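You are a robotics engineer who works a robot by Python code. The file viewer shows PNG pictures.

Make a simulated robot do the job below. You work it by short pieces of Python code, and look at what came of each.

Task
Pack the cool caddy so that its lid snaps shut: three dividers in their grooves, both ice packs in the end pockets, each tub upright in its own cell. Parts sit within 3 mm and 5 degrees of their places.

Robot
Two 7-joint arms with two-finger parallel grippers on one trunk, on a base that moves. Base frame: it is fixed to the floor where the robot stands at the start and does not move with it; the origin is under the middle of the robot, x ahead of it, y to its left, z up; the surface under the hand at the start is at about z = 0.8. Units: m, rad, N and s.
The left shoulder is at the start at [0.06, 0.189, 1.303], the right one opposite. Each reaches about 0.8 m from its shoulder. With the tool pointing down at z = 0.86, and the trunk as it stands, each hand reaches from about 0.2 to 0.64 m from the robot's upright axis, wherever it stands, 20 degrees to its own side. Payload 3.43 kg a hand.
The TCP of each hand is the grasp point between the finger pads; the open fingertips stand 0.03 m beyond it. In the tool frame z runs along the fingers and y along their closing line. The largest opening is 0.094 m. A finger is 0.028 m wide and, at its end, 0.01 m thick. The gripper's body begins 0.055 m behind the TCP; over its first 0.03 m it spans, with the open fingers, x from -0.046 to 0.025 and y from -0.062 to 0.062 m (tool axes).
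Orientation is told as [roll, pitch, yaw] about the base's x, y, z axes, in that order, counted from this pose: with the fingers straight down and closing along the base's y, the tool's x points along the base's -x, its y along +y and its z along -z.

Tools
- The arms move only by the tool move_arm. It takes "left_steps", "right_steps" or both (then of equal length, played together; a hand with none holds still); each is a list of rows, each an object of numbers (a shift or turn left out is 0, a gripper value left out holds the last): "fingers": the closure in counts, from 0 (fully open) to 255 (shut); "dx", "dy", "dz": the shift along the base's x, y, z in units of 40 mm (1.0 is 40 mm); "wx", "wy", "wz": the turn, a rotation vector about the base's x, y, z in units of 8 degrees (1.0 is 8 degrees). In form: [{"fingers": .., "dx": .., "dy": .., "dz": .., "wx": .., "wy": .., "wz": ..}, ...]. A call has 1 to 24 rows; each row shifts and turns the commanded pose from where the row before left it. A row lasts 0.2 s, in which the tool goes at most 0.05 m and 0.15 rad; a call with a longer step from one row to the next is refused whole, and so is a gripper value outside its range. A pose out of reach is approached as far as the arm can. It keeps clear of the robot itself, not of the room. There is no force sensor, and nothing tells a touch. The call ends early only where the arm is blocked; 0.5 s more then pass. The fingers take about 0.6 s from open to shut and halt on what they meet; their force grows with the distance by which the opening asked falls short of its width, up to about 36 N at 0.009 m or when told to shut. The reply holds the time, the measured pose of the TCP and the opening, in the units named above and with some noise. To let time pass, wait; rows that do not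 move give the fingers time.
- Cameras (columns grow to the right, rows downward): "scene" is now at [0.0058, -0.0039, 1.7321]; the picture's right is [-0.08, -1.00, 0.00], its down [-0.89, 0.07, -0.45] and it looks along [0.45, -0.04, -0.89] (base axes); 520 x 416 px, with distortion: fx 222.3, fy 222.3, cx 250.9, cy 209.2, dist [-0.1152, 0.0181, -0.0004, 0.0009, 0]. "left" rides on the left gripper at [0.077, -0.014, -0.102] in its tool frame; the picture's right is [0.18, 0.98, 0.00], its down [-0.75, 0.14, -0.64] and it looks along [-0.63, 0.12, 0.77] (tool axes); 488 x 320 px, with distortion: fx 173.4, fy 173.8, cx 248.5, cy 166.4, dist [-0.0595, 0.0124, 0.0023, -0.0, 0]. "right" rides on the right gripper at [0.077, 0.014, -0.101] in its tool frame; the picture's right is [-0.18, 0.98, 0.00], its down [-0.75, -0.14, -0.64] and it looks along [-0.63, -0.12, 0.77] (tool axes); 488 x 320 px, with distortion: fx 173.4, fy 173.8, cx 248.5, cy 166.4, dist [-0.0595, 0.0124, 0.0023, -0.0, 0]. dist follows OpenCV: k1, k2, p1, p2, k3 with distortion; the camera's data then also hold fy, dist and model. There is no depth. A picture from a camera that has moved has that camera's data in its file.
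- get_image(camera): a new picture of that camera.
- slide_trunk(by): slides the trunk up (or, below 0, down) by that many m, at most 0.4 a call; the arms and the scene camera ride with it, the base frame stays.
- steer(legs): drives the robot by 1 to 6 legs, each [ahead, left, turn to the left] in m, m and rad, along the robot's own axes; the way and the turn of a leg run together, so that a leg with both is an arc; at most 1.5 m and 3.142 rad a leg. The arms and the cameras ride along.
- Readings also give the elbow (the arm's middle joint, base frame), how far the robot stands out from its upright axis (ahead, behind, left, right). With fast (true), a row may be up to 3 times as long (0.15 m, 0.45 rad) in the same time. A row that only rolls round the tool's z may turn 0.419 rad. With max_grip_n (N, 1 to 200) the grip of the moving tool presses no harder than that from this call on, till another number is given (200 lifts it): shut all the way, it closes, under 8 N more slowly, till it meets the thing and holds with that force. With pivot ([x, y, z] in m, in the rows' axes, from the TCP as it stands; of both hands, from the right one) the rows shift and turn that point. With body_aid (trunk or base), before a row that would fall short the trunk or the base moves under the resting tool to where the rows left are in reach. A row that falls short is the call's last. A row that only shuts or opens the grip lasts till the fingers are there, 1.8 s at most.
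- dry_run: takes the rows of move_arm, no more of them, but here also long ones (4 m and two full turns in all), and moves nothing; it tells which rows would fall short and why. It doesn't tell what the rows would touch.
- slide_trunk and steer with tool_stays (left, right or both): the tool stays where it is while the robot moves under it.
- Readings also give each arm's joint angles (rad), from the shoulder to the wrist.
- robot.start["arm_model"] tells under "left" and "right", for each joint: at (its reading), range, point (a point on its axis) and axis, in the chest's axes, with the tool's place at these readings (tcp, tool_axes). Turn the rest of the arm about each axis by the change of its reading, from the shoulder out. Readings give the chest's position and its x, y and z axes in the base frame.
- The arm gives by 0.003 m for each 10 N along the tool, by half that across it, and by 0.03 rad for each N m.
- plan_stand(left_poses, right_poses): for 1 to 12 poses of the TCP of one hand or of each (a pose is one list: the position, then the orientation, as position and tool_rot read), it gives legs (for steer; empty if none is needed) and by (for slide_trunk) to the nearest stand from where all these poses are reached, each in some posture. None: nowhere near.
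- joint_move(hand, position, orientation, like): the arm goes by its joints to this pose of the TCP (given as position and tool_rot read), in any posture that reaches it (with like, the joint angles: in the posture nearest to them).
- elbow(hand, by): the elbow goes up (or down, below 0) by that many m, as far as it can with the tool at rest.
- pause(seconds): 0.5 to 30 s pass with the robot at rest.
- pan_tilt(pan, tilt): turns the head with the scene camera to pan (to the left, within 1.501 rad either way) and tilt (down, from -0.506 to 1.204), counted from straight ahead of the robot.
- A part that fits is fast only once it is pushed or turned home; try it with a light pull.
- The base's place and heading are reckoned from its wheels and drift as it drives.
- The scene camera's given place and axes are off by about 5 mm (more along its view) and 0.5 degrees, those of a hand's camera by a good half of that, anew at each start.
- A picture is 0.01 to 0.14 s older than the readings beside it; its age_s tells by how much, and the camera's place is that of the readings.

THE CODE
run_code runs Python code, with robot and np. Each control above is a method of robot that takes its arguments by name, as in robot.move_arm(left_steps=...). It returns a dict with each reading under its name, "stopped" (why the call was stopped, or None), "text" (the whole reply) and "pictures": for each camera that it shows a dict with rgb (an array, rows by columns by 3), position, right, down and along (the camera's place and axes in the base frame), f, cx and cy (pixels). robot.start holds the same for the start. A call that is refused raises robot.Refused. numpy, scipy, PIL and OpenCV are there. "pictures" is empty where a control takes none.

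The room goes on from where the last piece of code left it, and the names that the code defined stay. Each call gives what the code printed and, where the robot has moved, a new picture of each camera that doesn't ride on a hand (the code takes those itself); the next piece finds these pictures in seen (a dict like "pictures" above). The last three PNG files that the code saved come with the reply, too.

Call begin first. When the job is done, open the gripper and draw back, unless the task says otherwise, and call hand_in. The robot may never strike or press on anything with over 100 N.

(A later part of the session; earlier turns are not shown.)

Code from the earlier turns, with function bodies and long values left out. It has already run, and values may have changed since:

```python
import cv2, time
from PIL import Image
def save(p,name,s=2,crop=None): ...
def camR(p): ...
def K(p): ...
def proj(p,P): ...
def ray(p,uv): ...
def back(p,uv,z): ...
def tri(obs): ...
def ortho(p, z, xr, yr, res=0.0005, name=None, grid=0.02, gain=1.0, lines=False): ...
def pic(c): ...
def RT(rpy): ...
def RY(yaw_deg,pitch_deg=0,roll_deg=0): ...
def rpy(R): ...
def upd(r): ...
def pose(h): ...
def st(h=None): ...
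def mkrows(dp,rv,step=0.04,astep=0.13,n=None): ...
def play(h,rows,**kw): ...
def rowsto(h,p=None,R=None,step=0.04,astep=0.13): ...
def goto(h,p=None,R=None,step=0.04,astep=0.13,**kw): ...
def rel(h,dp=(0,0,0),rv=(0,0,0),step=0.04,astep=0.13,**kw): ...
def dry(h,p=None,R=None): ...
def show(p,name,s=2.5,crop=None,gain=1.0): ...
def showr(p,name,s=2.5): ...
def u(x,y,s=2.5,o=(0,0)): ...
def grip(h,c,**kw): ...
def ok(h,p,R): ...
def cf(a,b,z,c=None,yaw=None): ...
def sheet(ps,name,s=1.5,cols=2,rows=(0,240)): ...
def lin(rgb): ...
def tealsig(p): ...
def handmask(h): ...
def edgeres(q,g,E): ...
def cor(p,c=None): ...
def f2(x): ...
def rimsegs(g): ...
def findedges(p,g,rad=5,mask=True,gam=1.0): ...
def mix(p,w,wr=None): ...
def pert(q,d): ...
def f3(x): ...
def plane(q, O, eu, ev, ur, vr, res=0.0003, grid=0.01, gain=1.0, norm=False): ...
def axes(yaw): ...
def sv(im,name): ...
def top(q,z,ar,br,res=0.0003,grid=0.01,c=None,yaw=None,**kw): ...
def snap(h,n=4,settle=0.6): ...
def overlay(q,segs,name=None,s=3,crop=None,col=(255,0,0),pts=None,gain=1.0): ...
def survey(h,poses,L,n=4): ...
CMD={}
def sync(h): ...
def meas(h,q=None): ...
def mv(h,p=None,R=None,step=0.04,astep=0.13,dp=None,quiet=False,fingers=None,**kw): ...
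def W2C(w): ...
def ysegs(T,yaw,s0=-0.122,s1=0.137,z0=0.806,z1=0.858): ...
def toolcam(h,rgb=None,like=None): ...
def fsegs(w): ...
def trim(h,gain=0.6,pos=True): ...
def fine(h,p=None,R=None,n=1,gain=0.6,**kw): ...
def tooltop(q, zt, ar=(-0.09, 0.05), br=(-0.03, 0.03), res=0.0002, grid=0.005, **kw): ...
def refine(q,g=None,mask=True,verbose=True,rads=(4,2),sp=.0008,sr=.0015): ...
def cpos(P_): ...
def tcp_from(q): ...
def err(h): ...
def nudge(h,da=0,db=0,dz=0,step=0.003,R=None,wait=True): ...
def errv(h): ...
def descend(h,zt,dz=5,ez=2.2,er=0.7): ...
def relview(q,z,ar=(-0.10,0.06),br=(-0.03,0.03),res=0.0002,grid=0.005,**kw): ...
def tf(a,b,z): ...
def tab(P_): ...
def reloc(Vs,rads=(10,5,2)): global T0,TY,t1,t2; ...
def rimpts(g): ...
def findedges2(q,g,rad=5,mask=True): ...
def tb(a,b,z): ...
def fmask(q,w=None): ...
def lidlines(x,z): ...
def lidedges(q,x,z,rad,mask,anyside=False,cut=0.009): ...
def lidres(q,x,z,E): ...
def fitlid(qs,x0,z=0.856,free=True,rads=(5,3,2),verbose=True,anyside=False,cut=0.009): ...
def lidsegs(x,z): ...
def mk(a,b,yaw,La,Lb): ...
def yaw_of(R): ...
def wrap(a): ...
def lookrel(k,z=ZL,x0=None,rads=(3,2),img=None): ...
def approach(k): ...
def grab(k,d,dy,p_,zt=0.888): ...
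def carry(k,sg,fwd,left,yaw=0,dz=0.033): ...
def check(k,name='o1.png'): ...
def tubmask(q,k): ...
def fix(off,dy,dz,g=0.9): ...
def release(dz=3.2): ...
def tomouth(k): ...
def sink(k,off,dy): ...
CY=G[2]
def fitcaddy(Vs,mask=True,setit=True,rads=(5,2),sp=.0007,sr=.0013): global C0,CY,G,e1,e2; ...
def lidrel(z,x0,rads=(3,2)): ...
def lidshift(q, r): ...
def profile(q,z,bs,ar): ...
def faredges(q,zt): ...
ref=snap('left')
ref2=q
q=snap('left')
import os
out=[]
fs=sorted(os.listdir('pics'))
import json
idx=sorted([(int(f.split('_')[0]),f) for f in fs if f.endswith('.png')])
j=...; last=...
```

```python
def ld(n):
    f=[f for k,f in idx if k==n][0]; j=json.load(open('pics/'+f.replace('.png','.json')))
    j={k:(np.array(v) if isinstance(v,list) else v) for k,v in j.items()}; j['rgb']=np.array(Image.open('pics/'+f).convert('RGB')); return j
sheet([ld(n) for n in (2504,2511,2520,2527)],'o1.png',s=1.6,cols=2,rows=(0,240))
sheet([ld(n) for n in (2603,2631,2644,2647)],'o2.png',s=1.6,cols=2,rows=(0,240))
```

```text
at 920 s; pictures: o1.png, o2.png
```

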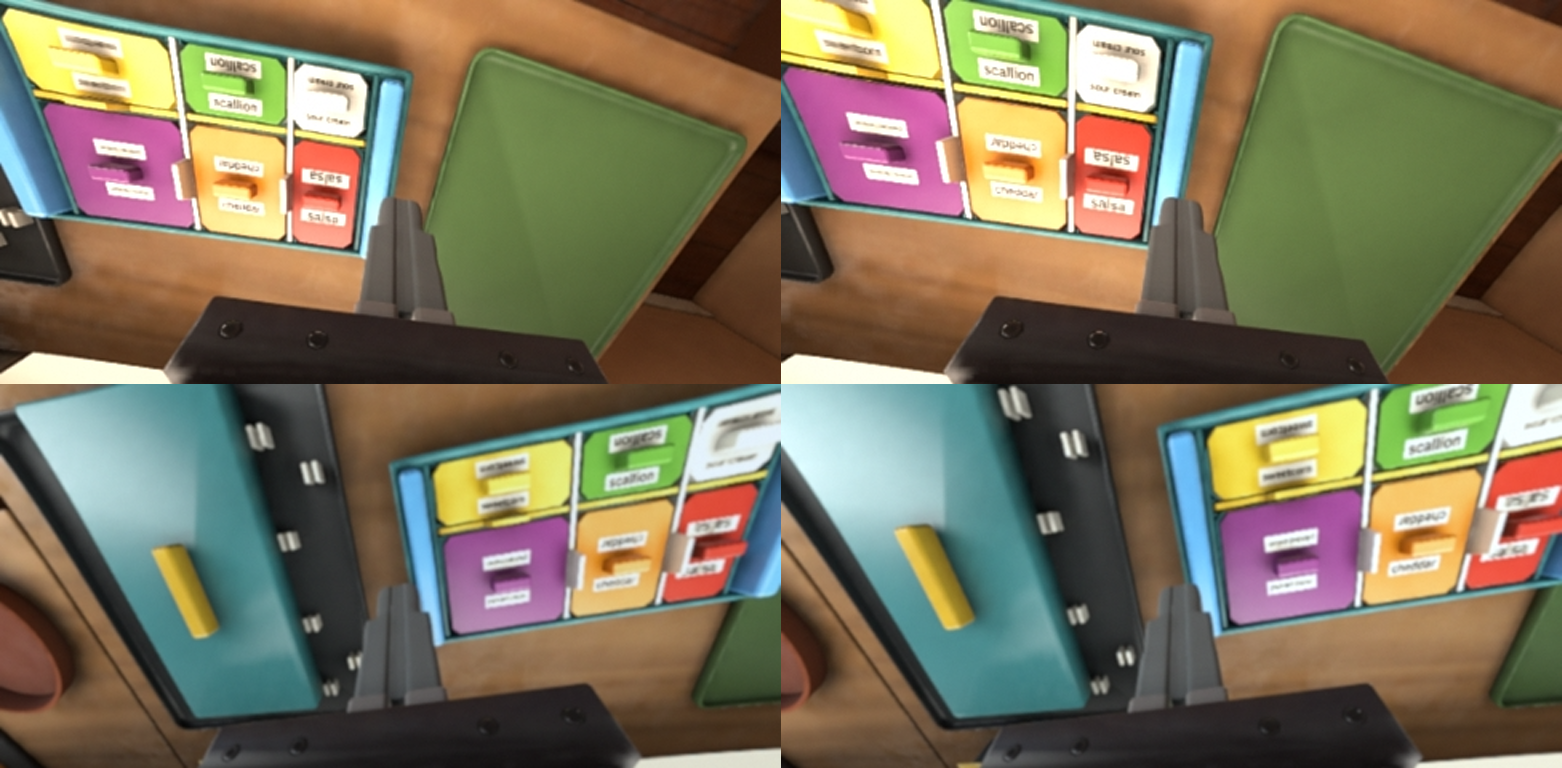

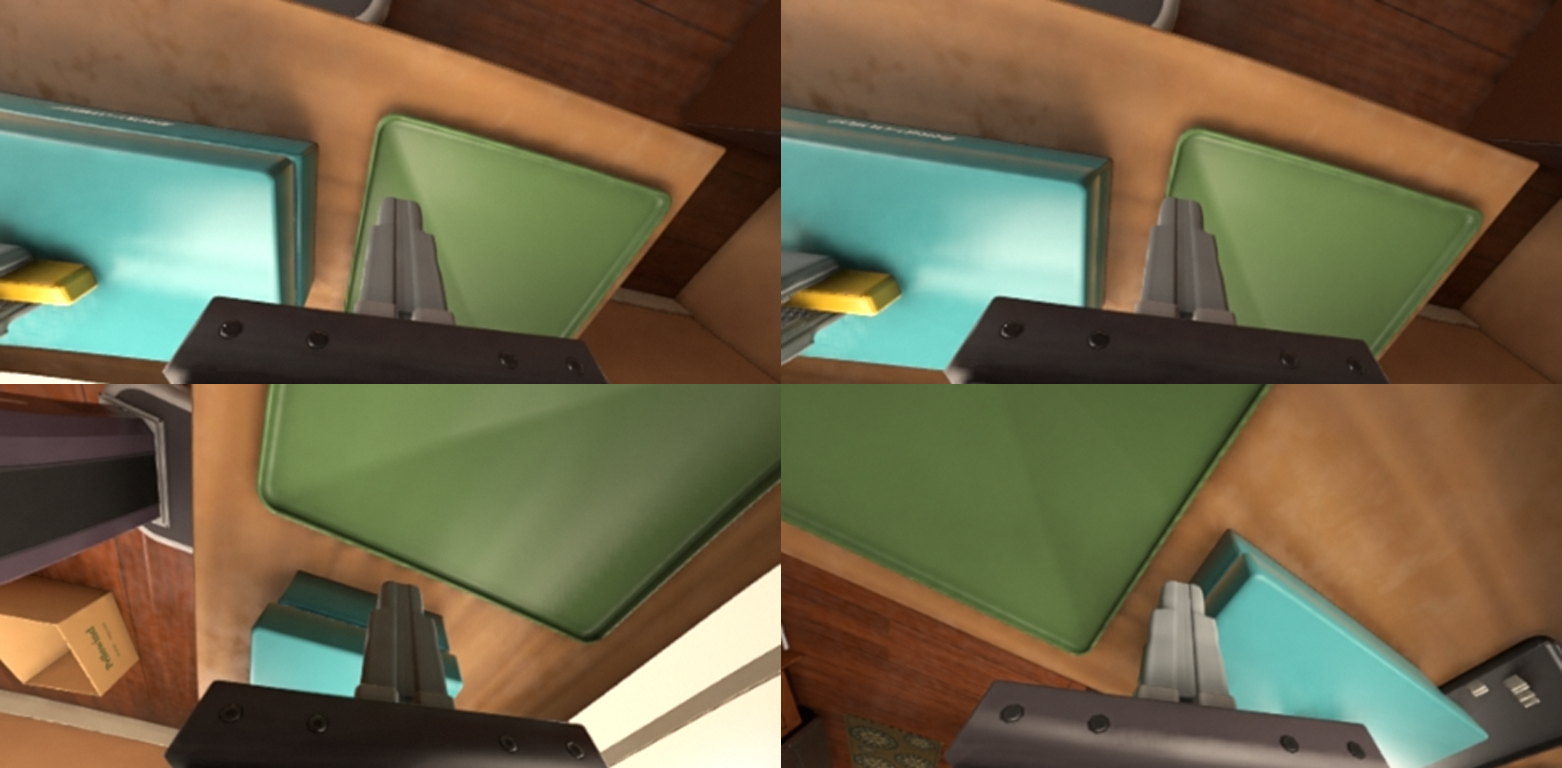

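```python
def hshift(q,r,c=(241,92),n=18):
    g0=(r['rgb'][...,0].astype(np.float32)); g1=(q['rgb'][...,0].astype(np.float32))
    sl=(slice(c[1]-n,c[1]+n+1),slice(c[0]-n,c[0]+n+1))
    res=cv2.matchTemplate(g1[c[1]-n-30:c[1]+n+31,c[0]-n-30:c[0]+n+31],g0[sl],cv2.TM_CCOEFF_NORMED); _,_,_,ml=cv2.minMaxLoc(res)
    w=np.array([[1,0,c[0]-n+ml[0]-30],[0,1,c[1]-n+ml[1]-30]],np.float32); _,w=cv2.findTransformECC(g0[sl],g1,w,cv2.MOTION_TRANSLATION,(3,100,1e-6),None,1)
    return np.round(w[:,2]-(np.array(c)-n),2)
rr=snap('right'); rl=snap('left',settle=0)
for F in (12,8,5,3.5):
    o=play('right',[dict(fingers=255)],max_grip_n=F)
    upd(robot.pause(seconds=1.0))
    q=snap('right',settle=0); ql=snap('left',settle=0); sh=hshift(q,rr)
    print(F,sh,lidshift(ql,rl)); err('right')
    if np.linalg.norm(sh)>1.2: break
```

```text
12 [-0.02  0.01] [array([0.08, 0.36]), array([-0.11,  0.21])]
  pos [0.0008 0.0017 0.921 ] err a,b,z [ 2.09 -0.44  0.03] rot about a,b,z [-0.02 -0.14  0.02] w 0.0178
8 [ 0. -0.] [array([0.28, 0.01]), array([-0.01,  0.09])]
  pos [0.0008 0.0019 0.9213] err a,b,z [ 2.1  -0.16  0.33] rot about a,b,z [-0.01  0.28  0.09] w 0.0179
5 [-0.    0.05] [array([0.26, 0.03]), array([-0. ,  0.1])]
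  pos [0.0008 0.002  0.9213] err a,b,z [ 2.13 -0.15  0.33] rot about a,b,z [-0.01  0.29  0.09] w 0.0179
3.5 [ 0.02 -0.01] [array([0.08, 0.25]), array([-0.08,  0.21])]
  pos [0.0006 0.002  0.9211] err a,b,z [ 1.89 -0.1   0.16] rot about a,b,z [-0.03  0.16  0.1 ] w 0.0184
at 926 s; pictures: scene
```

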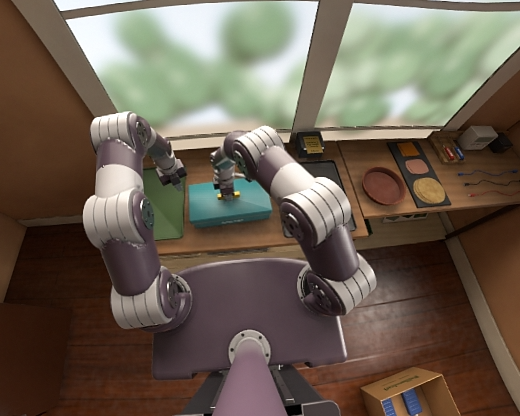

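```python
for F in (2.5,1.8,1.3,1.0):
    o=play('right',[dict(fingers=255)],max_grip_n=F)
    upd(robot.pause(seconds=1.0))
    q=snap('right',settle=0); ql=snap('left',settle=0); sh=hshift(q,rr)
    print(F,sh,lidshift(ql,rl)); err('right')
    if np.linalg.norm(sh)>1.0: break
print(o['text'])
```

```text
2.5 [ 0.04 -0.05] [array([0.07, 0.23]), array([-0.12,  0.17])]
  pos [0.0006 0.002  0.9211] err a,b,z [ 1.89 -0.1   0.16] rot about a,b,z [-0.03  0.16  0.1 ] w 0.0184
1.8 [-0.01 -0.13] [array([0.06, 0.23]), array([-0.06,  0.19])]
  pos [0.0006 0.002  0.9211] err a,b,z [ 1.89 -0.11  0.15] rot about a,b,z [-0.03  0.16  0.1 ] w 0.0184
1.3 [ 0.01 -0.06] [array([0.04, 0.25]), array([-0.06,  0.18])]
  pos [0.0005 0.002  0.9211] err a,b,z [ 1.82 -0.08  0.15] rot about a,b,z [-0.03  0.16  0.1 ] w 0.0184
1.0 [-0.01 -0.04] [array([0.04, 0.25]), array([-0.06,  0.21])]
  pos [0.0005 0.002  0.9211] err a,b,z [ 1.78 -0.09  0.15] rot about a,b,z [-0.03  0.16  0.1 ] w 0.0184
time: 930.5
left_position: [0.5971, 0.1801, 0.9517]
left_tool_rot: [0.0, -0.002, -2.948]
left_gripper_width: 0.0002
left_joint angles: [0.101, 0.843, 0.328, 1.431, 0.002, 0.539, -2.801]
left_elbow: [0.4244, 0.2069, 1.3717]
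right_position: [0.511, 0.0009, 0.921]
right_tool_rot: [0.003, 0.001, 1.386]
right_gripper_width: 0.0184
right_joint angles: [-0.513, 0.859, 0.557, 1.119, 0.0, 0.606, -1.122]
right_elbow: [0.3322, -0.0446, 1.3322]
right joints allow a turn about the tool's z of: [4.014, -1.745]
trunk travel left (down, up): [-0.809, 0.181]
robot x, y, heading: [0.0471, 0.0781, -0.25]
stands out: [0.598, 0.255, 0.305, 0.277]
chest position: [0.0511, 0.0782, 1.2363]
chest axes: [[0.9687, -0.2483, -0.003], [0.2483, 0.9687, -0.0009], [0.0031, 0.0001, 1.0]]
head pan, tilt: [-0.084, 1.105]
at 932 s; pictures: scene
```

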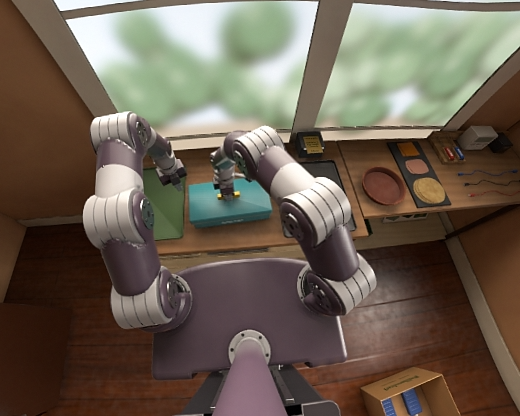

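```python
nudge('right',dz=5,step=0.002)
q=snap('right',settle=0); ql=snap('left',settle=0); print(hshift(q,rr),lidshift(ql,rl), CMD['right'][0])
```

```text
pos [0.0001 0.0025 0.9251] err a,b,z [ 1.4   0.38 -0.81] rot about a,b,z [-0.14  0.18 -0.09] w 0.0184
[-0.24 -1.62] [array([0.91, 1.23]), array([-0.06,  0.12])] [0.50916404 0.00143858 0.92595   ]
at 933 s; pictures: scene
```

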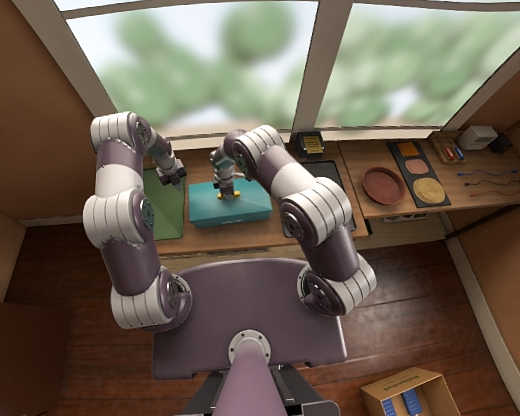

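```python
def lidstate(tag,n=6):
    ql=snap('left',n=n); q=snap('right',settle=0)
    d=lidshift(ql,rl); print(tag,'lid-foot px',np.round(d[0]-d[1],2),'foot',d[1],'handle px',hshift(q,rr),'CMDz',round(CMD['right'][0][2],4)); return ql,q
play('right',[dict(fingers=255)],max_grip_n=2.5)
nudge('right',dz=-6,step=0.002)
lidstate('lowered')
grip('right',W2C(0.030))
A0=lidstate('free rest'); err('right')
play('right',[dict(fingers=255)],max_grip_n=2.5); upd(robot.pause(seconds=1.0))
lidstate('regrip'); err('right')
nudge('right',dz=5,step=0.002)
lidstate('pulled')
```

```text
pos [0.0007 0.0028 0.9198] err a,b,z [ 2.    0.7  -0.19] rot about a,b,z [-0.09  0.21 -0.2 ] w 0.0184
lowered lid-foot px [-0.26 -1.93] foot [-0.11  0.08] handle px [-0.17 -1.69] CMDz 0.9199
free rest lid-foot px [-0.26 -1.82] foot [-0.02  0.01] handle px [-0.45 -1.51] CMDz 0.9199
  pos [-0.0001  0.0031  0.9204] err a,b,z [1.21 1.   0.47] rot about a,b,z [-0.22  0.28 -0.11] w 0.0302
regrip lid-foot px [-0.24 -1.86] foot [-0.02  0.03] handle px [ 0.09 -0.92] CMDz 0.9199
  pos [-0.0003  0.0028  0.9195] err a,b,z [ 1.01  0.74 -0.47] rot about a,b,z [ 0.08  0.05 -0.04] w 0.018
  pos [-0.0002  0.0033  0.9237] err a,b,z [ 1.08  1.2  -1.25] rot about a,b,z [ 0.01 -0.05  0.03] w 0.018
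pulled lid-foot px [-0.34 -0.7 ] foot [-0.07  0.18] handle px [ 0.01 -2.79] CMDz 0.9249
at 942 s; pictures: scene
```

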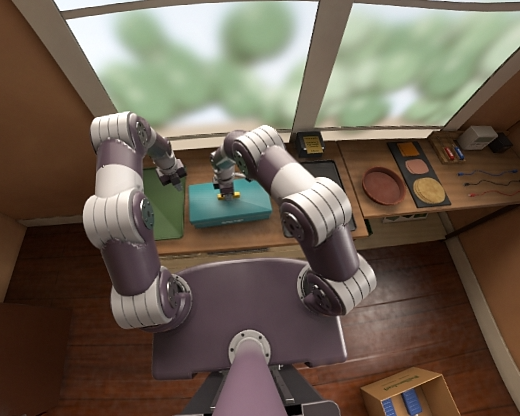

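```python
nudge('right',dz=-5,step=0.002)
grip('right',W2C(0.030))
A1=lidstate('free rest'); err('right')
play('right',[dict(fingers=255)],max_grip_n=5); upd(robot.pause(seconds=1.0))
lidstate('regrip'); err('right')
nudge('right',dz=3,step=0.002)
lidstate('pulled 3')
nudge('right',dz=3,step=0.002)
lidstate('pulled 6');
```

```text
pos [-0.0009  0.0022  0.9211] err a,b,z [0.36 0.13 1.11] rot about a,b,z [ 0.01 -0.11  0.07] w 0.018
free rest lid-foot px [-0.07 -1.1 ] foot [-0.    0.01] handle px [-1.78 -1.44] CMDz 0.9199
  pos [-0.0023  0.0023  0.9194] err a,b,z [-1.01  0.21 -0.51] rot about a,b,z [ 0.02 -0.03  0.09] w 0.0299
regrip lid-foot px [-0.08 -1.02] foot [-0.13  0.17] handle px [-0.15 -2.29] CMDz 0.9199
  pos [-0.0006  0.0023  0.9199] err a,b,z [ 0.66  0.24 -0.07] rot about a,b,z [-0.22  0.04  0.06] w 0.0176
  pos [-0.0009  0.0029  0.9202] err a,b,z [ 0.42  0.81 -2.73] rot about a,b,z [-0.19  0.06  0.05] w 0.0178
pulled 3 lid-foot px [ 0.   -0.92] foot [-0.25  0.29] handle px [-0.16 -2.9 ] CMDz 0.9229
  pos [0.0003 0.0024 0.9244] err a,b,z [ 1.57  0.27 -1.56] rot about a,b,z [-0.21  0.04  0.07] w 0.0178
pulled 6 lid-foot px [ 0.07 -0.85] foot [-0.15  0.36] handle px [ 0.02 -3.71] CMDz 0.9259
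at 951 s; pictures: scene
```

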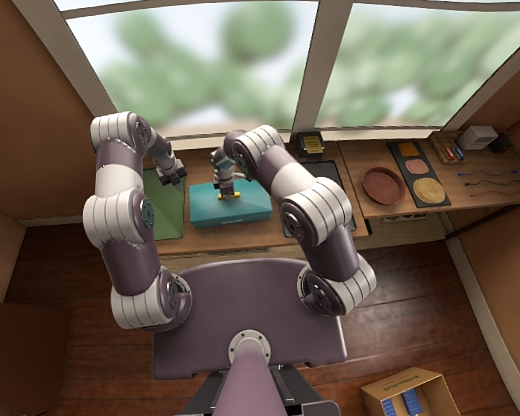

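```python
grip('right',W2C(0.032),max_grip_n=200)
A2=lidstate('free rest'); err('right')
Rs=RY(CY-63,-68,0)
camoff=Rs@np.array([0.077,-0.014,-0.102]); Pside=cf(-0.19,0.35,0.880)-camoff
print(Rs[:,2],camoff,cpos(Pside))
print(ok('left',cf(0.0,0.25,1.02),RY(CY-100)))
print(ok('left',Pside,Rs))
```

```text
free rest lid-foot px [ 0.01 -1.05] foot [-0.12  0.18] handle px [-1.05 -3.92] CMDz 0.9259
  pos [-0.0012  0.0023  0.9261] err a,b,z [0.14 0.18 0.19] rot about a,b,z [-0.22  0.17  0.06] w 0.032
[ 0.25690495 -0.89088145 -0.37460659] [-0.04764847  0.11470611 -0.03318328] [-0.1215  0.2464  0.9132]
(True, 'every row is in reach')
(False, 'left hand would fall short: row 3, 4 (row 3: joint 6, 7 at its end (1 is at the shoulder); short by 0.036 m and 0.367 rad; another posture of the arm reaches the last pose; with body_aid the robot looks for a place from which the rows are in reach)')
at 952 s; pictures: scene
```

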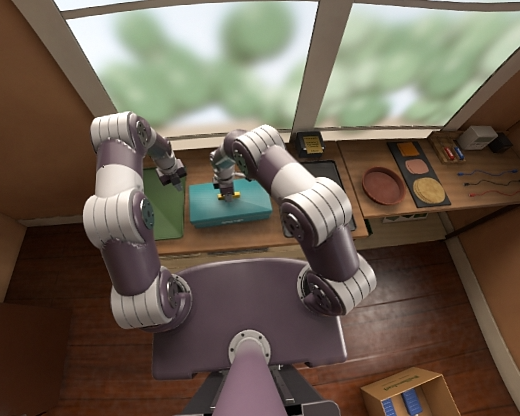

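```python
mv('left',cf(0.03,0.23,1.03))
mv('left',cf(-0.05,0.25,1.03),RY(CY-100))
mv('left',cf(-0.10,0.25,1.03),RY(CY-63))
st()
for yw in (-63,-50,-75,-90):
  for pt in (-68,-55,-45):
    Rs=RY(CY+yw,pt,0); camoff=Rs@np.array([0.077,-0.014,-0.102])
    cam={-63:(-0.19,0.35),-50:(-0.25,0.30),-75:(-0.15,0.37),-90:(-0.02,0.38)}[yw]
    Pside=cf(*cam,0.885)-camoff
    print(yw,pt,cpos(Pside),ok('left',Pside,Rs)[1][:150])
```

```text
left at [0.5821 0.2163 1.0312] err mm/deg [-0.92 -3.03  1.16 -0.1   0.03 -0.05] w 0.0002
left at [0.5065 0.2518 1.0319] err mm/deg [-1.76 -2.25  1.86 -0.22  0.18  0.2 ] w 0.0002
left at [0.4576 0.2622 1.0309] err mm/deg [-1.54 -1.33  0.92 -0.13 -0.01 -0.12] w 0.0002
left [0.458  0.2618 1.0309] [ -0.11  -0.17 -74.03] w 0.0002 q [0.304, 0.276, 0.492, 2.025, 0.007, 0.346, -1.351]
right [0.5093 0.0014 0.9264] [ 0.17  0.23 79.35] w 0.032 q [-0.513, 0.848, 0.555, 1.126, -0.005, 0.613, -1.119]
base [0.047, 0.0781, -0.25] chest [0.0491, 0.0796, 1.2363] t 956.9 stopped None
-63 -68 [-0.1215  0.2464  0.9182] left hand would fall short: row 3 (row 3: joint 6, 7 at its end (1 is at the shoulder); short by 0.024 m and 0.279 rad; another posture of the arm rea
-63 -55 [-0.1195  0.2426  0.8896] every row is in reach
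-63 -45 [-0.1201  0.2436  0.8673] every row is in reach
-50 -68 [-0.1599  0.2145  0.9182] left hand would fall short: row 3 (row 3: joint 3, 6, 7 at its end (1 is at the shoulder); short by 0.03 m and 0.279 rad; another posture of the arm r
-50 -55 [-0.1572  0.2112  0.8896] left hand would fall short: row 2 (row 2: joint 3, 7 at its end (1 is at the shoulder); short by 0.034 m and 0.209 rad; another posture of the arm rea
-50 -45 [-0.1579  0.212   0.8673] left hand would fall short: row 2 (row 2: joint 3, 7 at its end (1 is at the shoulder); short by 0.034 m and 0.157 rad; another posture of the arm rea
-75 -68 [-0.1045  0.2544  0.9182] left hand would fall short: row 3 (row 3: joint 6, 7 at its end (1 is at the shoulder); short by 0.025 m and 0.279 rad; another posture of the arm rea
-75 -55 [-0.1034  0.2503  0.8896] left hand would fall short: row 2 (row 2: joint 6, 7 at its end (1 is at the shoulder); short by 0.006 m and 0.052 rad; another posture of the arm rea
-75 -45 [-0.1037  0.2514  0.8673] every row is in reach
-90 -68 [-0.006   0.2566  0.9182] left hand would fall short: row 3 (row 3: joint 6 at its end (1 is at the shoulder); short by 0.048 m and 0.419 rad; another posture of the arm reache
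-90 -55 [-0.006   0.2523  0.8896] left hand would fall short: row 3 (row 3: joint 6 at its end (1 is at the shoulder); short by 0.034 m and 0.209 rad; another posture of the arm reache
-90 -45 [-0.006   0.2534  0.8673] left hand would fall short: row 2 (row 2: joint 6 at its end (1 is at the shoulder); short by 0.009 m and 0.035 rad; another posture of the arm reache
at 957 s; pictures: scene
```

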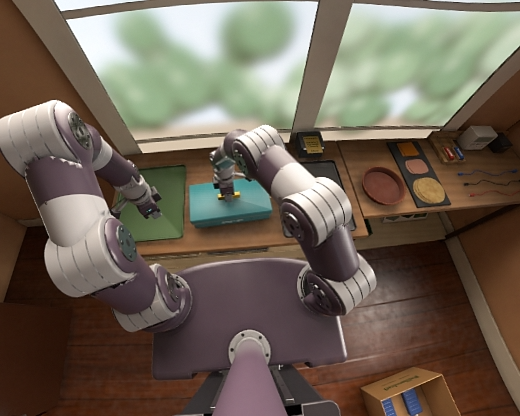

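```python
Rs=RY(CY-63,-55,0); camoff=Rs@np.array([0.077,-0.014,-0.102]); Pside=cf(-0.19,0.35,0.892)-camoff
mv('left',Pside+[0,0,0.07],Rs,fingers=0,step=0.03,astep=0.1)
st()
mv('left',Pside,Rs,step=0.02)
q=snap('left'); q0=q
Image.fromarray(cv2.resize(np.ascontiguousarray(q['rgb'][::-1,::-1]),None,fx=2.8,fy=2.8,interpolation=cv2.INTER_CUBIC)).save('l.png')
st()
```

```text
left at [0.4373 0.2549 0.9683] err mm/deg [-1.31 -5.06  1.75  1.79  1.32  0.18] w 0.0942
left [0.4377 0.2548 0.9686] [ -1.32 -52.88 -72.71] w 0.0942 q [0.857, 0.433, 1.061, 1.545, 1.169, 0.96, -3.007]
right [0.5092 0.0011 0.9264] [ 0.17  0.23 79.35] w 0.032 q [-0.513, 0.848, 0.555, 1.127, -0.003, 0.611, -1.121]
base [0.047, 0.0781, -0.25] chest [0.049, 0.0799, 1.2362] t 959.5 stopped None
left at [0.4396 0.2548 0.898 ] err mm/deg [ 1.   -5.1   1.48  1.82  1.34  0.17] w 0.0942
left [0.4398 0.255  0.8982] [ -1.26 -52.88 -72.77] w 0.0942 q [0.853, 0.55, 1.183, 1.319, 1.183, 0.953, -3.023]
right [0.5093 0.0014 0.9264] [ 0.17  0.23 79.35] w 0.032 q [-0.513, 0.813, 0.501, 1.199, -0.003, 0.63, -1.121]
base [0.047, 0.0781, -0.25] chest [0.0495, 0.079, 1.2148] t 961.5 stopped None
at 962 s; pictures: scene, l.png
```

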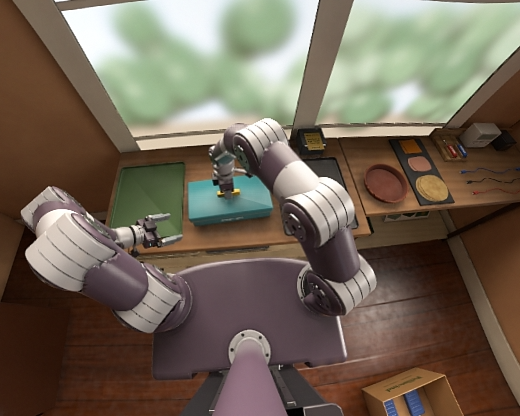

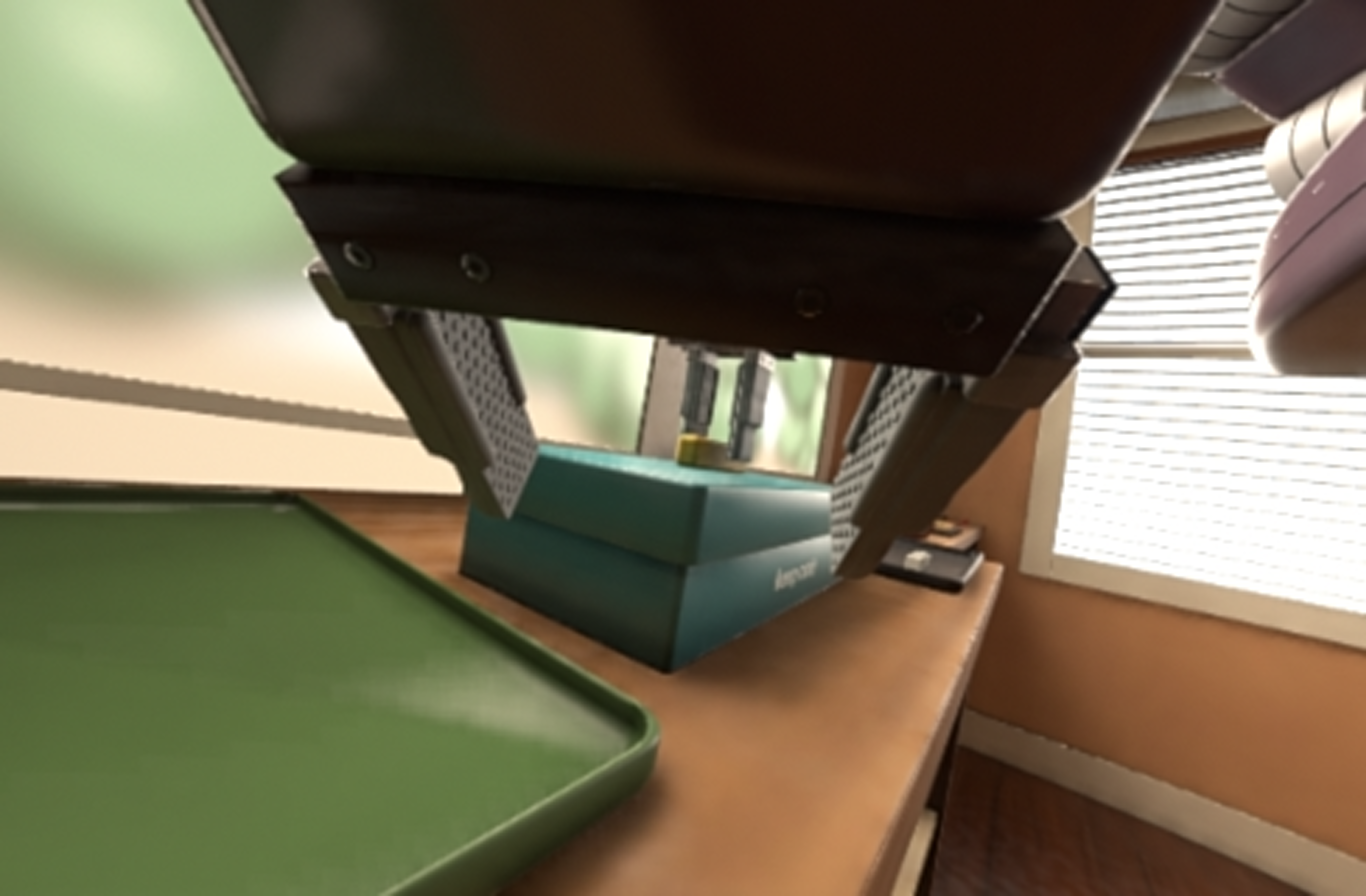

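```python
grip('left',W2C(0.036))
q=snap('left',n=8); q0=q
def flipshow(q,name,crop=(165,60,345,200),s=7,gain=1.4,pts=()):
    x0,y0,x1,y1=crop
    im=cv2.resize(np.ascontiguousarray(q['rgb'][y0:y1,x0:x1]),None,fx=s,fy=s,interpolation=cv2.INTER_CUBIC)
    im=np.clip(255*(im/255.)**(1/gain),0,255).astype(np.uint8)
    for X in pts:
        c=(np.array(proj(q,X)).ravel()-[x0,y0]+0.5)*s-0.5; cv2.circle(im,(int(round(c[0])),int(round(c[1]))),2,(255,0,0),-1)
    Image.fromarray(np.ascontiguousarray(im[::-1,::-1])).save(name)
pts=[cf(sa*0.0811,sb*0.160,0.80) for sa in(-1,1) for sb in (-1,1)]+[cf(sa*0.0859,sb*0.1646,z) for sa in(-1,1) for sb in (-1,1) for z in (0.8487,0.8847)]
flipshow(q,'l.png',pts=pts)
```

```text
at 963 s; pictures: scene, l.png
```

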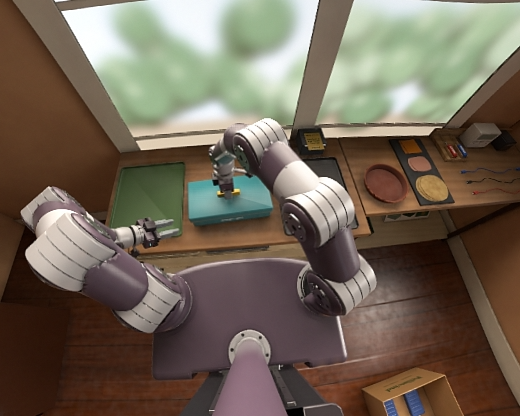

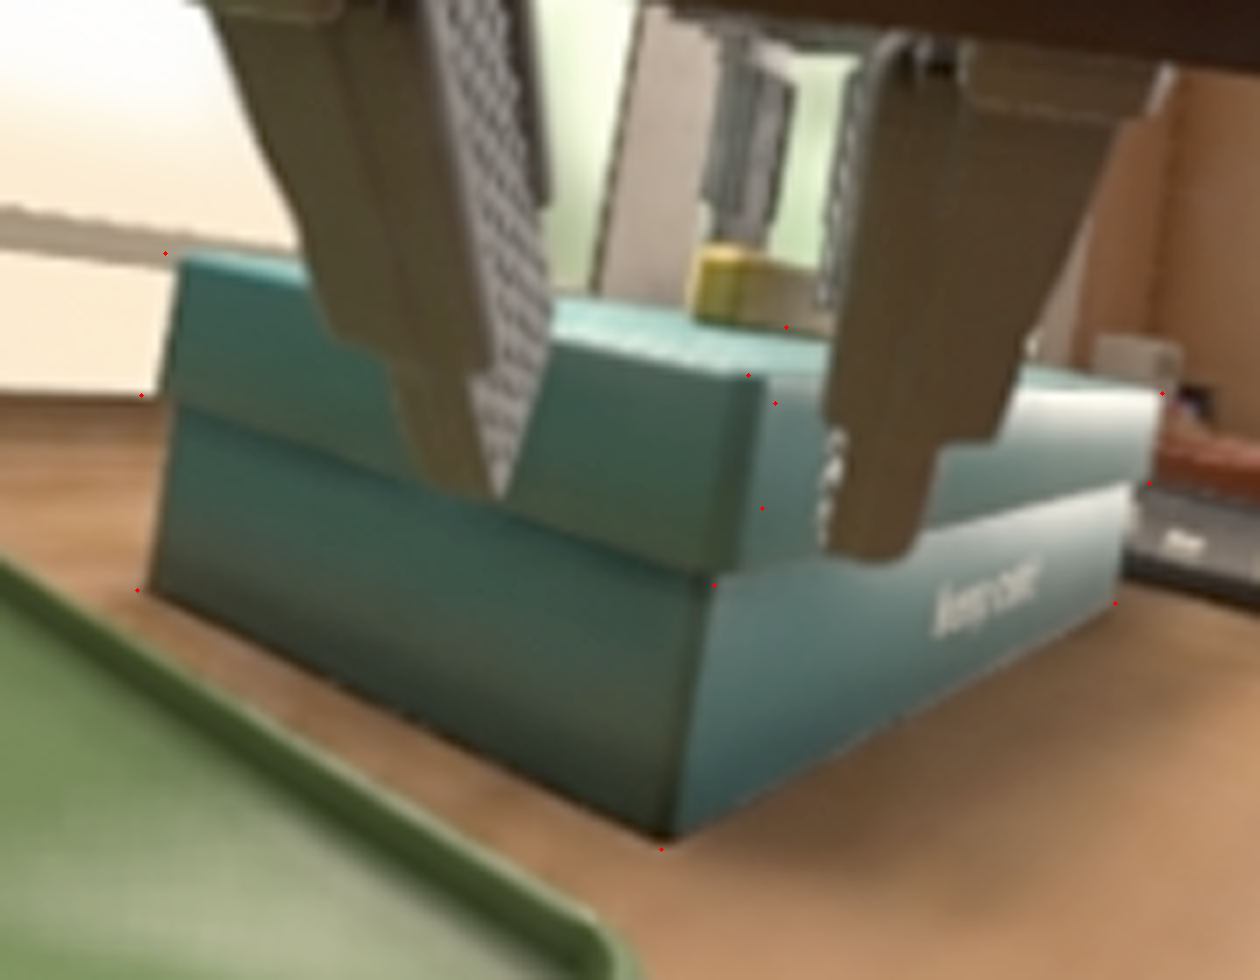

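```python
def fl2px(x,y,crop=(165,60,345,200),s=7): # flipped display px -> picture px
    return np.array([crop[2]-x/s-0.5,crop[3]-y/s-0.5])
FE={'FL':(fl2px(195,262),cf(0.0859,0.1646,0.8847)),'NL':(fl2px(745,385),cf(-0.0859,0.1646,0.8847)),'NR':(fl2px(1140,400),cf(-0.0859,-0.1646,0.8847)),
    'fFL':(fl2px(165,590),cf(0.081,0.16,0.8)),'fNL':(fl2px(668,825),cf(-0.081,0.16,0.8)),'fNR':(fl2px(990,600),cf(-0.081,0.0,0.83))}
def track(q,r,c,n=5):
    c=np.round(c).astype(int); sl=(slice(c[1]-n,c[1]+n+1),slice(c[0]-n,c[0]+n+1))
    g0=cv2.cvtColor(r['rgb'],cv2.COLOR_RGB2GRAY).astype(np.float32); g1=cv2.cvtColor(q['rgb'],cv2.COLOR_RGB2GRAY).astype(np.float32)
    m=10
    res=cv2.matchTemplate(g1[c[1]-n-m:c[1]+n+m+1,c[0]-n-4:c[0]+n+5],g0[sl],cv2.TM_CCOEFF_NORMED); _,_,_,ml=cv2.minMaxLoc(res)
    w=np.array([[1,0,c[0]-n+ml[0]-4],[0,1,c[1]-n+ml[1]-m]],np.float32)
    try: _,w=cv2.findTransformECC(g0[sl],g1,w,cv2.MOTION_TRANSLATION,(3,100,1e-6),None,1)
    except cv2.error: return np.array([np.nan,np.nan])
    return w[:,2]-(c-n)
def side(tag,n=6,settle=0.5):
    q=snap('left',n=n,settle=settle); d={k:track(q,q0,v[0]) for k,v in FE.items()}; o=[]
    for k in('FL','NL','NR'):
        X=FE[k][1]; up=np.ravel(proj(q0,X+[0,0,0.001]))-np.ravel(proj(q0,X)); s=np.linalg.norm(up); u_=up/s; h_=np.array([-u_[1],u_[0]])
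        e=d[k]-d['f'+k]; o.append('%s up %+.2f side %+.2f'%(k,e@u_/s,e@h_/s))
    e,w=errv('right')
    print('%-10s'%tag,' | '.join(o),'| foot',np.round(d['fNL'],2),'| TCPz %.4f ez %+.2f'%(meas('right')[0][2],e[2])); return q
side('same')
nudge('right',dz=-7,step=0.003)
side('lowered')
play('right',[dict(fingers=255)],max_grip_n=5); upd(robot.pause(seconds=1.0))
side('grip5')
for i in range(3):
    nudge('right',dz=2.5,step=0.002); side('pull')
```

```text
same       FL up -0.06 side -0.02 | NL up -0.01 side -0.02 | NR up +0.09 side -0.05 | foot [0.01 0.02] | TCPz 0.9262 ez +0.29
  pos [-0.0016  0.003   0.9187] err a,b,z [-0.29  0.91 -0.26] rot about a,b,z [-0.24  0.14  0.08] w 0.032
lowered    FL up -0.05 side +0.01 | NL up -0.01 side +0.00 | NR up +0.09 side -0.06 | foot [0.01 0.03] | TCPz 0.9187 ez -0.27
grip5      FL up -0.02 side +0.10 | NL up -0.05 side -0.15 | NR up +0.14 side +0.17 | foot [-0.27  0.1 ] | TCPz 0.9193 ez +0.36
  pos [-0.0011  0.0019  0.9193] err a,b,z [ 0.23 -0.2  -2.12] rot about a,b,z [0.11 0.   0.2 ] w 0.0178
pull       FL up +0.03 side +0.00 | NL up +0.03 side +0.08 | NR up +0.06 side -0.37 | foot [-0.35 -0.  ] | TCPz 0.9193 ez -2.13
  pos [-0.0004  0.0017  0.923 ] err a,b,z [ 0.88 -0.42 -0.96] rot about a,b,z [ 0.11 -0.    0.17] w 0.0178
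pull       FL up -0.05 side +0.15 | NL up +0.08 side +0.08 | NR up -0.36 side -0.69 | foot [-0.51  0.09] | TCPz 0.9230 ez -0.96
  pos [-0.0004  0.0028  0.9225] err a,b,z [ 0.89  0.69 -3.97] rot about a,b,z [0.09 0.02 0.21] w 0.0178
pull       FL up -0.09 side +0.03 | NL up +0.07 side +0.17 | NR up -0.18 side -0.66 | foot [-0.34  0.08] | TCPz 0.9225 ez -3.97
at 973 s; pictures: scene
```

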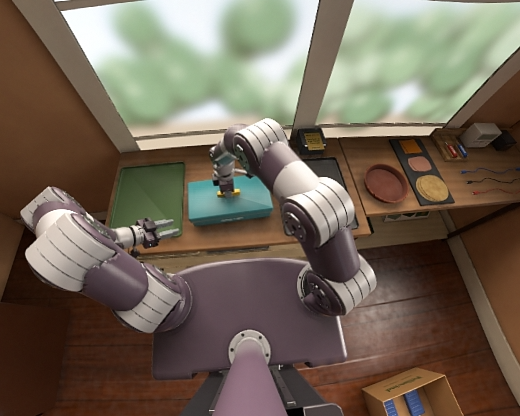

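```python
def zto(z,step=0.003): return nudge('right',dz=(z-CMD['right'][0][2])*1000,step=step)
def pulltest(F,n=3,dz=2.5):
    grip('right',W2C(0.030),max_grip_n=200); zto(0.9185)
    play('right',[dict(fingers=255)],max_grip_n=F); upd(robot.pause(seconds=1.0))
    side('grip%g'%F)
    for i in range(n):
        mv('right',dp=[0,0,dz/1000],step=0.002,quiet=True); q=side('pull')
        up=np.linalg.norm(track(q,q0,FE['NL'][0])-track(q,q0,FE['fNL'][0]))
        if up>1.2: return True
    return False
for F in (7,10,14):
    if pulltest(F): print('came up at grip',F); break
```

```text
pos [-0.001   0.0029  0.9182] err a,b,z [ 0.34  0.8  -0.35] rot about a,b,z [0.   0.1  0.14] w 0.0296
grip7      FL up -0.00 side +0.15 | NL up +0.03 side +0.11 | NR up +0.01 side -0.11 | foot [-0.15 -0.03] | TCPz 0.9195 ez +1.01
pull       FL up +0.09 side +0.03 | NL up +0.12 side -0.00 | NR up -0.21 side -0.68 | foot [-0.5  -0.09] | TCPz 0.9195 ez -1.46
pull       FL up +0.65 side +0.41 | NL up +2.32 side +0.31 | NR up +2.16 side -0.18 | foot [-0.48  0.01] | TCPz 0.9226 ez -0.90
came up at grip 7
at 981 s; pictures: scene
```

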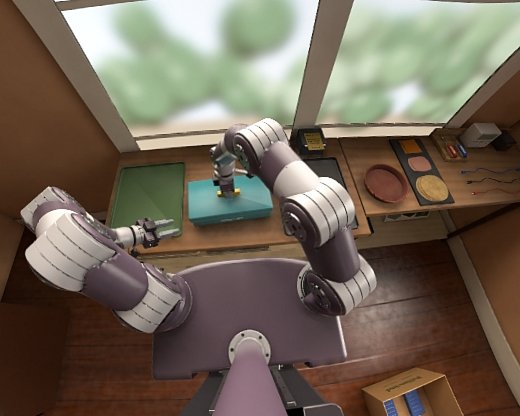

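```python
for i in range(3):
    mv('right',dp=[0,0,0.0025],step=0.002,quiet=True); q=side('pull')
print('grip 4'); play('right',[dict(fingers=255)],max_grip_n=4); upd(robot.pause(seconds=1.0)); side('hold4')
```

```text
pull       FL up +0.75 side +0.39 | NL up +4.68 side +0.18 | NR up +5.25 side +0.05 | foot [-0.4 -0. ] | TCPz 0.9256 ez -0.41
pull       FL up +1.40 side +1.26 | NL up +6.21 side +0.57 | NR up +6.88 side +0.56 | foot [-0.32 -0.02] | TCPz 0.9270 ez -1.51
pull       FL up +3.12 side +1.17 | NL up +7.83 side +0.24 | NR up +9.22 side +0.23 | foot [-0.36 -0.02] | TCPz 0.9281 ez -2.85
grip 4
hold4      FL up +3.80 side +1.33 | NL up +8.75 side +0.02 | NR up +10.43 side +0.25 | foot [-0.39  0.  ] | TCPz 0.9298 ez -1.21
at 986 s; pictures: scene
```

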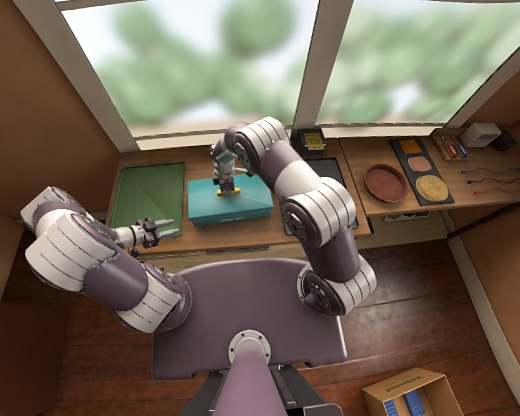

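```python
play('right',[dict(fingers=255)],max_grip_n=7)
nudge('right',da=1.0,dz=-4,step=0.002); side('down')
zto(0.921,0.002); side('down')
grip('right',W2C(0.030),max_grip_n=200); side('free')
zto(0.9185); 
play('right',[dict(fingers=255)],max_grip_n=8); upd(robot.pause(seconds=1.0)); play('right',[dict(fingers=255)],max_grip_n=200)
side('gripped'); err('right')
for i in range(4):
    nudge('right',dz=4,step=0.002); 
    if i<2: side('up')
q=snap('left'); flipshow(q,'l.png')
```

```text
pos [0.001  0.0021 0.9253] err a,b,z [ 1.31  0.05 -1.69] rot about a,b,z [0.09 0.06 0.13] w 0.018
down       FL up +0.86 side -0.81 | NL up +4.73 side -1.13 | NR up +5.96 side -1.65 | foot [-0.36 -0.02] | TCPz 0.9253 ez -1.68
  pos [0.0004 0.0008 0.9201] err a,b,z [ 0.68 -1.29 -0.93] rot about a,b,z [0.09 0.03 0.11] w 0.018
down       FL up -0.06 side +0.07 | NL up +0.08 side -0.23 | NR up +0.15 side -0.65 | foot [-0.15 -0.01] | TCPz 0.9201 ez -0.90
free       FL up -0.05 side +0.09 | NL up +0.09 side -0.36 | NR up +0.07 side -0.65 | foot [-0.27 -0.04] | TCPz 0.9201 ez -0.89
  pos [-0.      0.0021  0.918 ] err a,b,z [ 0.28  0.02 -0.54] rot about a,b,z [0.05 0.06 0.08] w 0.0298
gripped    FL up +0.05 side +0.06 | NL up +0.06 side -0.22 | NR up +0.04 side -0.84 | foot [-0.17 -0.04] | TCPz 0.9192 ez +0.67
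  pos [0.0004 0.0017 0.9192] err a,b,z [ 0.71 -0.39  0.67] rot about a,b,z [-0.22  0.07  0.17] w 0.0176
  pos [0.0004 0.0017 0.9192] err a,b,z [ 0.73 -0.39 -3.29] rot about a,b,z [-0.22  0.08  0.17] w 0.0176
up         FL up +0.48 side -0.07 | NL up +3.08 side -0.33 | NR up +3.05 side -0.74 | foot [-0.28  0.06] | TCPz 0.9207 ez -1.77
  pos [0.0003 0.0017 0.9238] err a,b,z [ 0.59 -0.43 -2.71] rot about a,b,z [-0.24  0.29  0.18] w 0.0176
up         FL up +1.05 side -0.09 | NL up +5.41 side -0.57 | NR up +6.23 side -0.79 | foot [-0.35 -0.03] | TCPz 0.9237 ez -2.76
  pos [-0.0001  0.0013  0.9299] err a,b,z [ 0.15 -0.84 -0.6 ] rot about a,b,z [-0.28  0.25  0.17] w 0.0176
  pos [0.0005 0.0022 0.9341] err a,b,z [ 0.78  0.05 -0.37] rot about a,b,z [-0.27  0.28  0.17] w 0.0176
at 1003 s; pictures: scene, l.png
```

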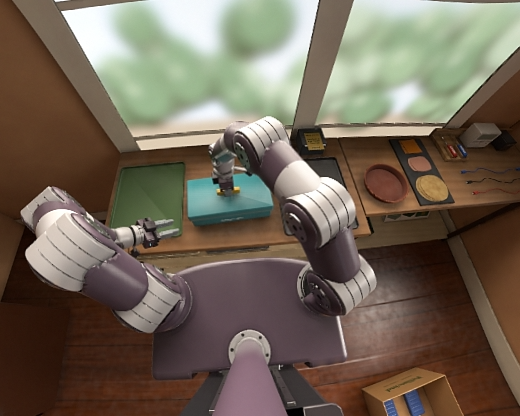

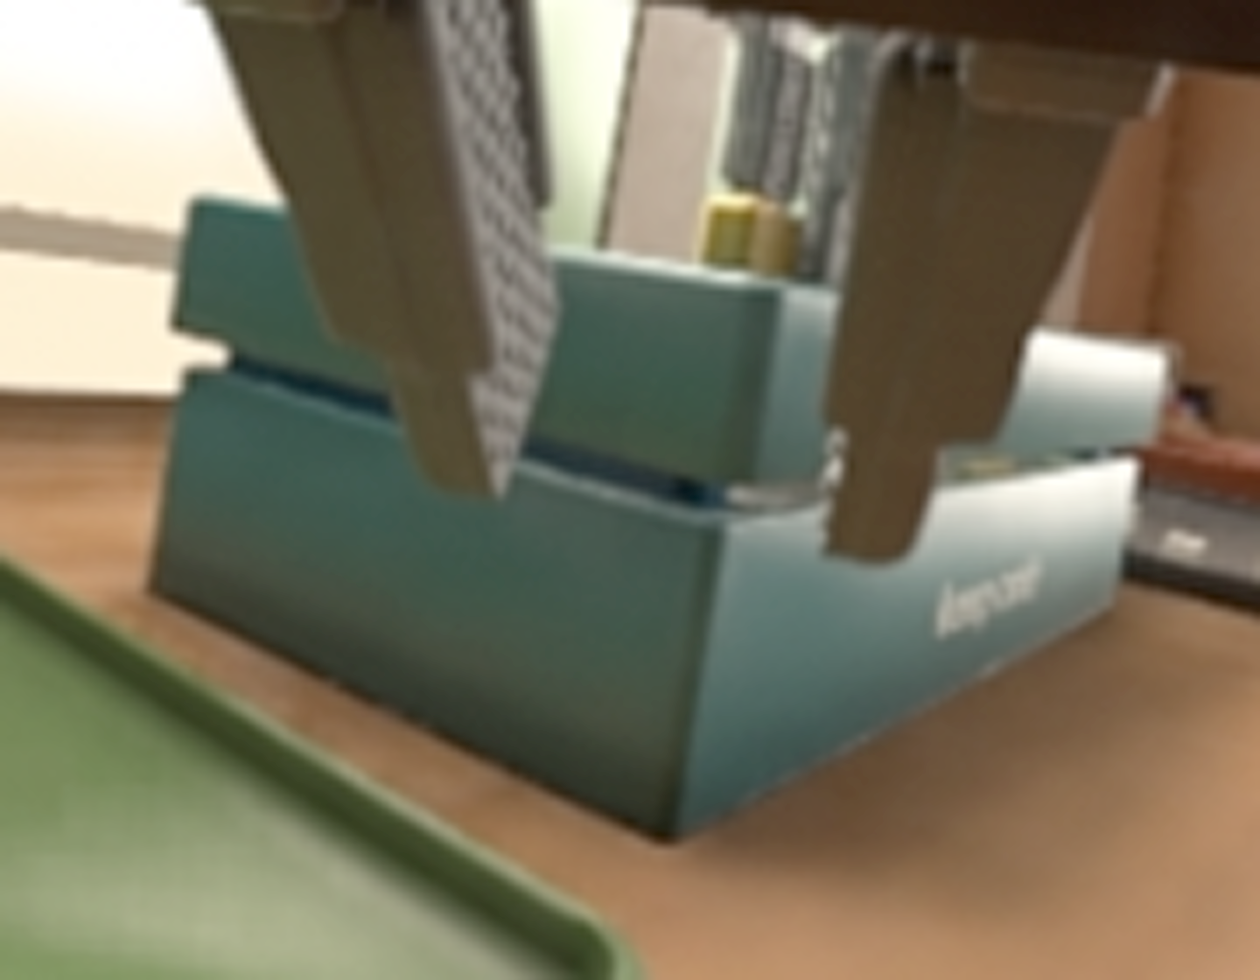

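```python
zto(0.97,0.01); zto(1.03,0.02)
grip('left',0)
q=snap('left',n=8); qU=q
flipshow(q,'l.png',crop=(165,60,345,200),gain=1.8)
grip('left',255)
q=snap('left',n=8); qU2=q
flipshow(q,'o1.png',crop=(165,60,345,200),gain=1.8)
```

```text
pos [-0.0001  0.0015  0.9681] err a,b,z [ 0.18 -0.57 -1.86] rot about a,b,z [-0.26  0.25  0.15] w 0.0176
  pos [0.     0.0046 1.0278] err a,b,z [ 0.32  2.48 -2.2 ] rot about a,b,z [-0.27  0.28  0.15] w 0.0176
at 1010 s; pictures: scene, l.png, o1.png
```

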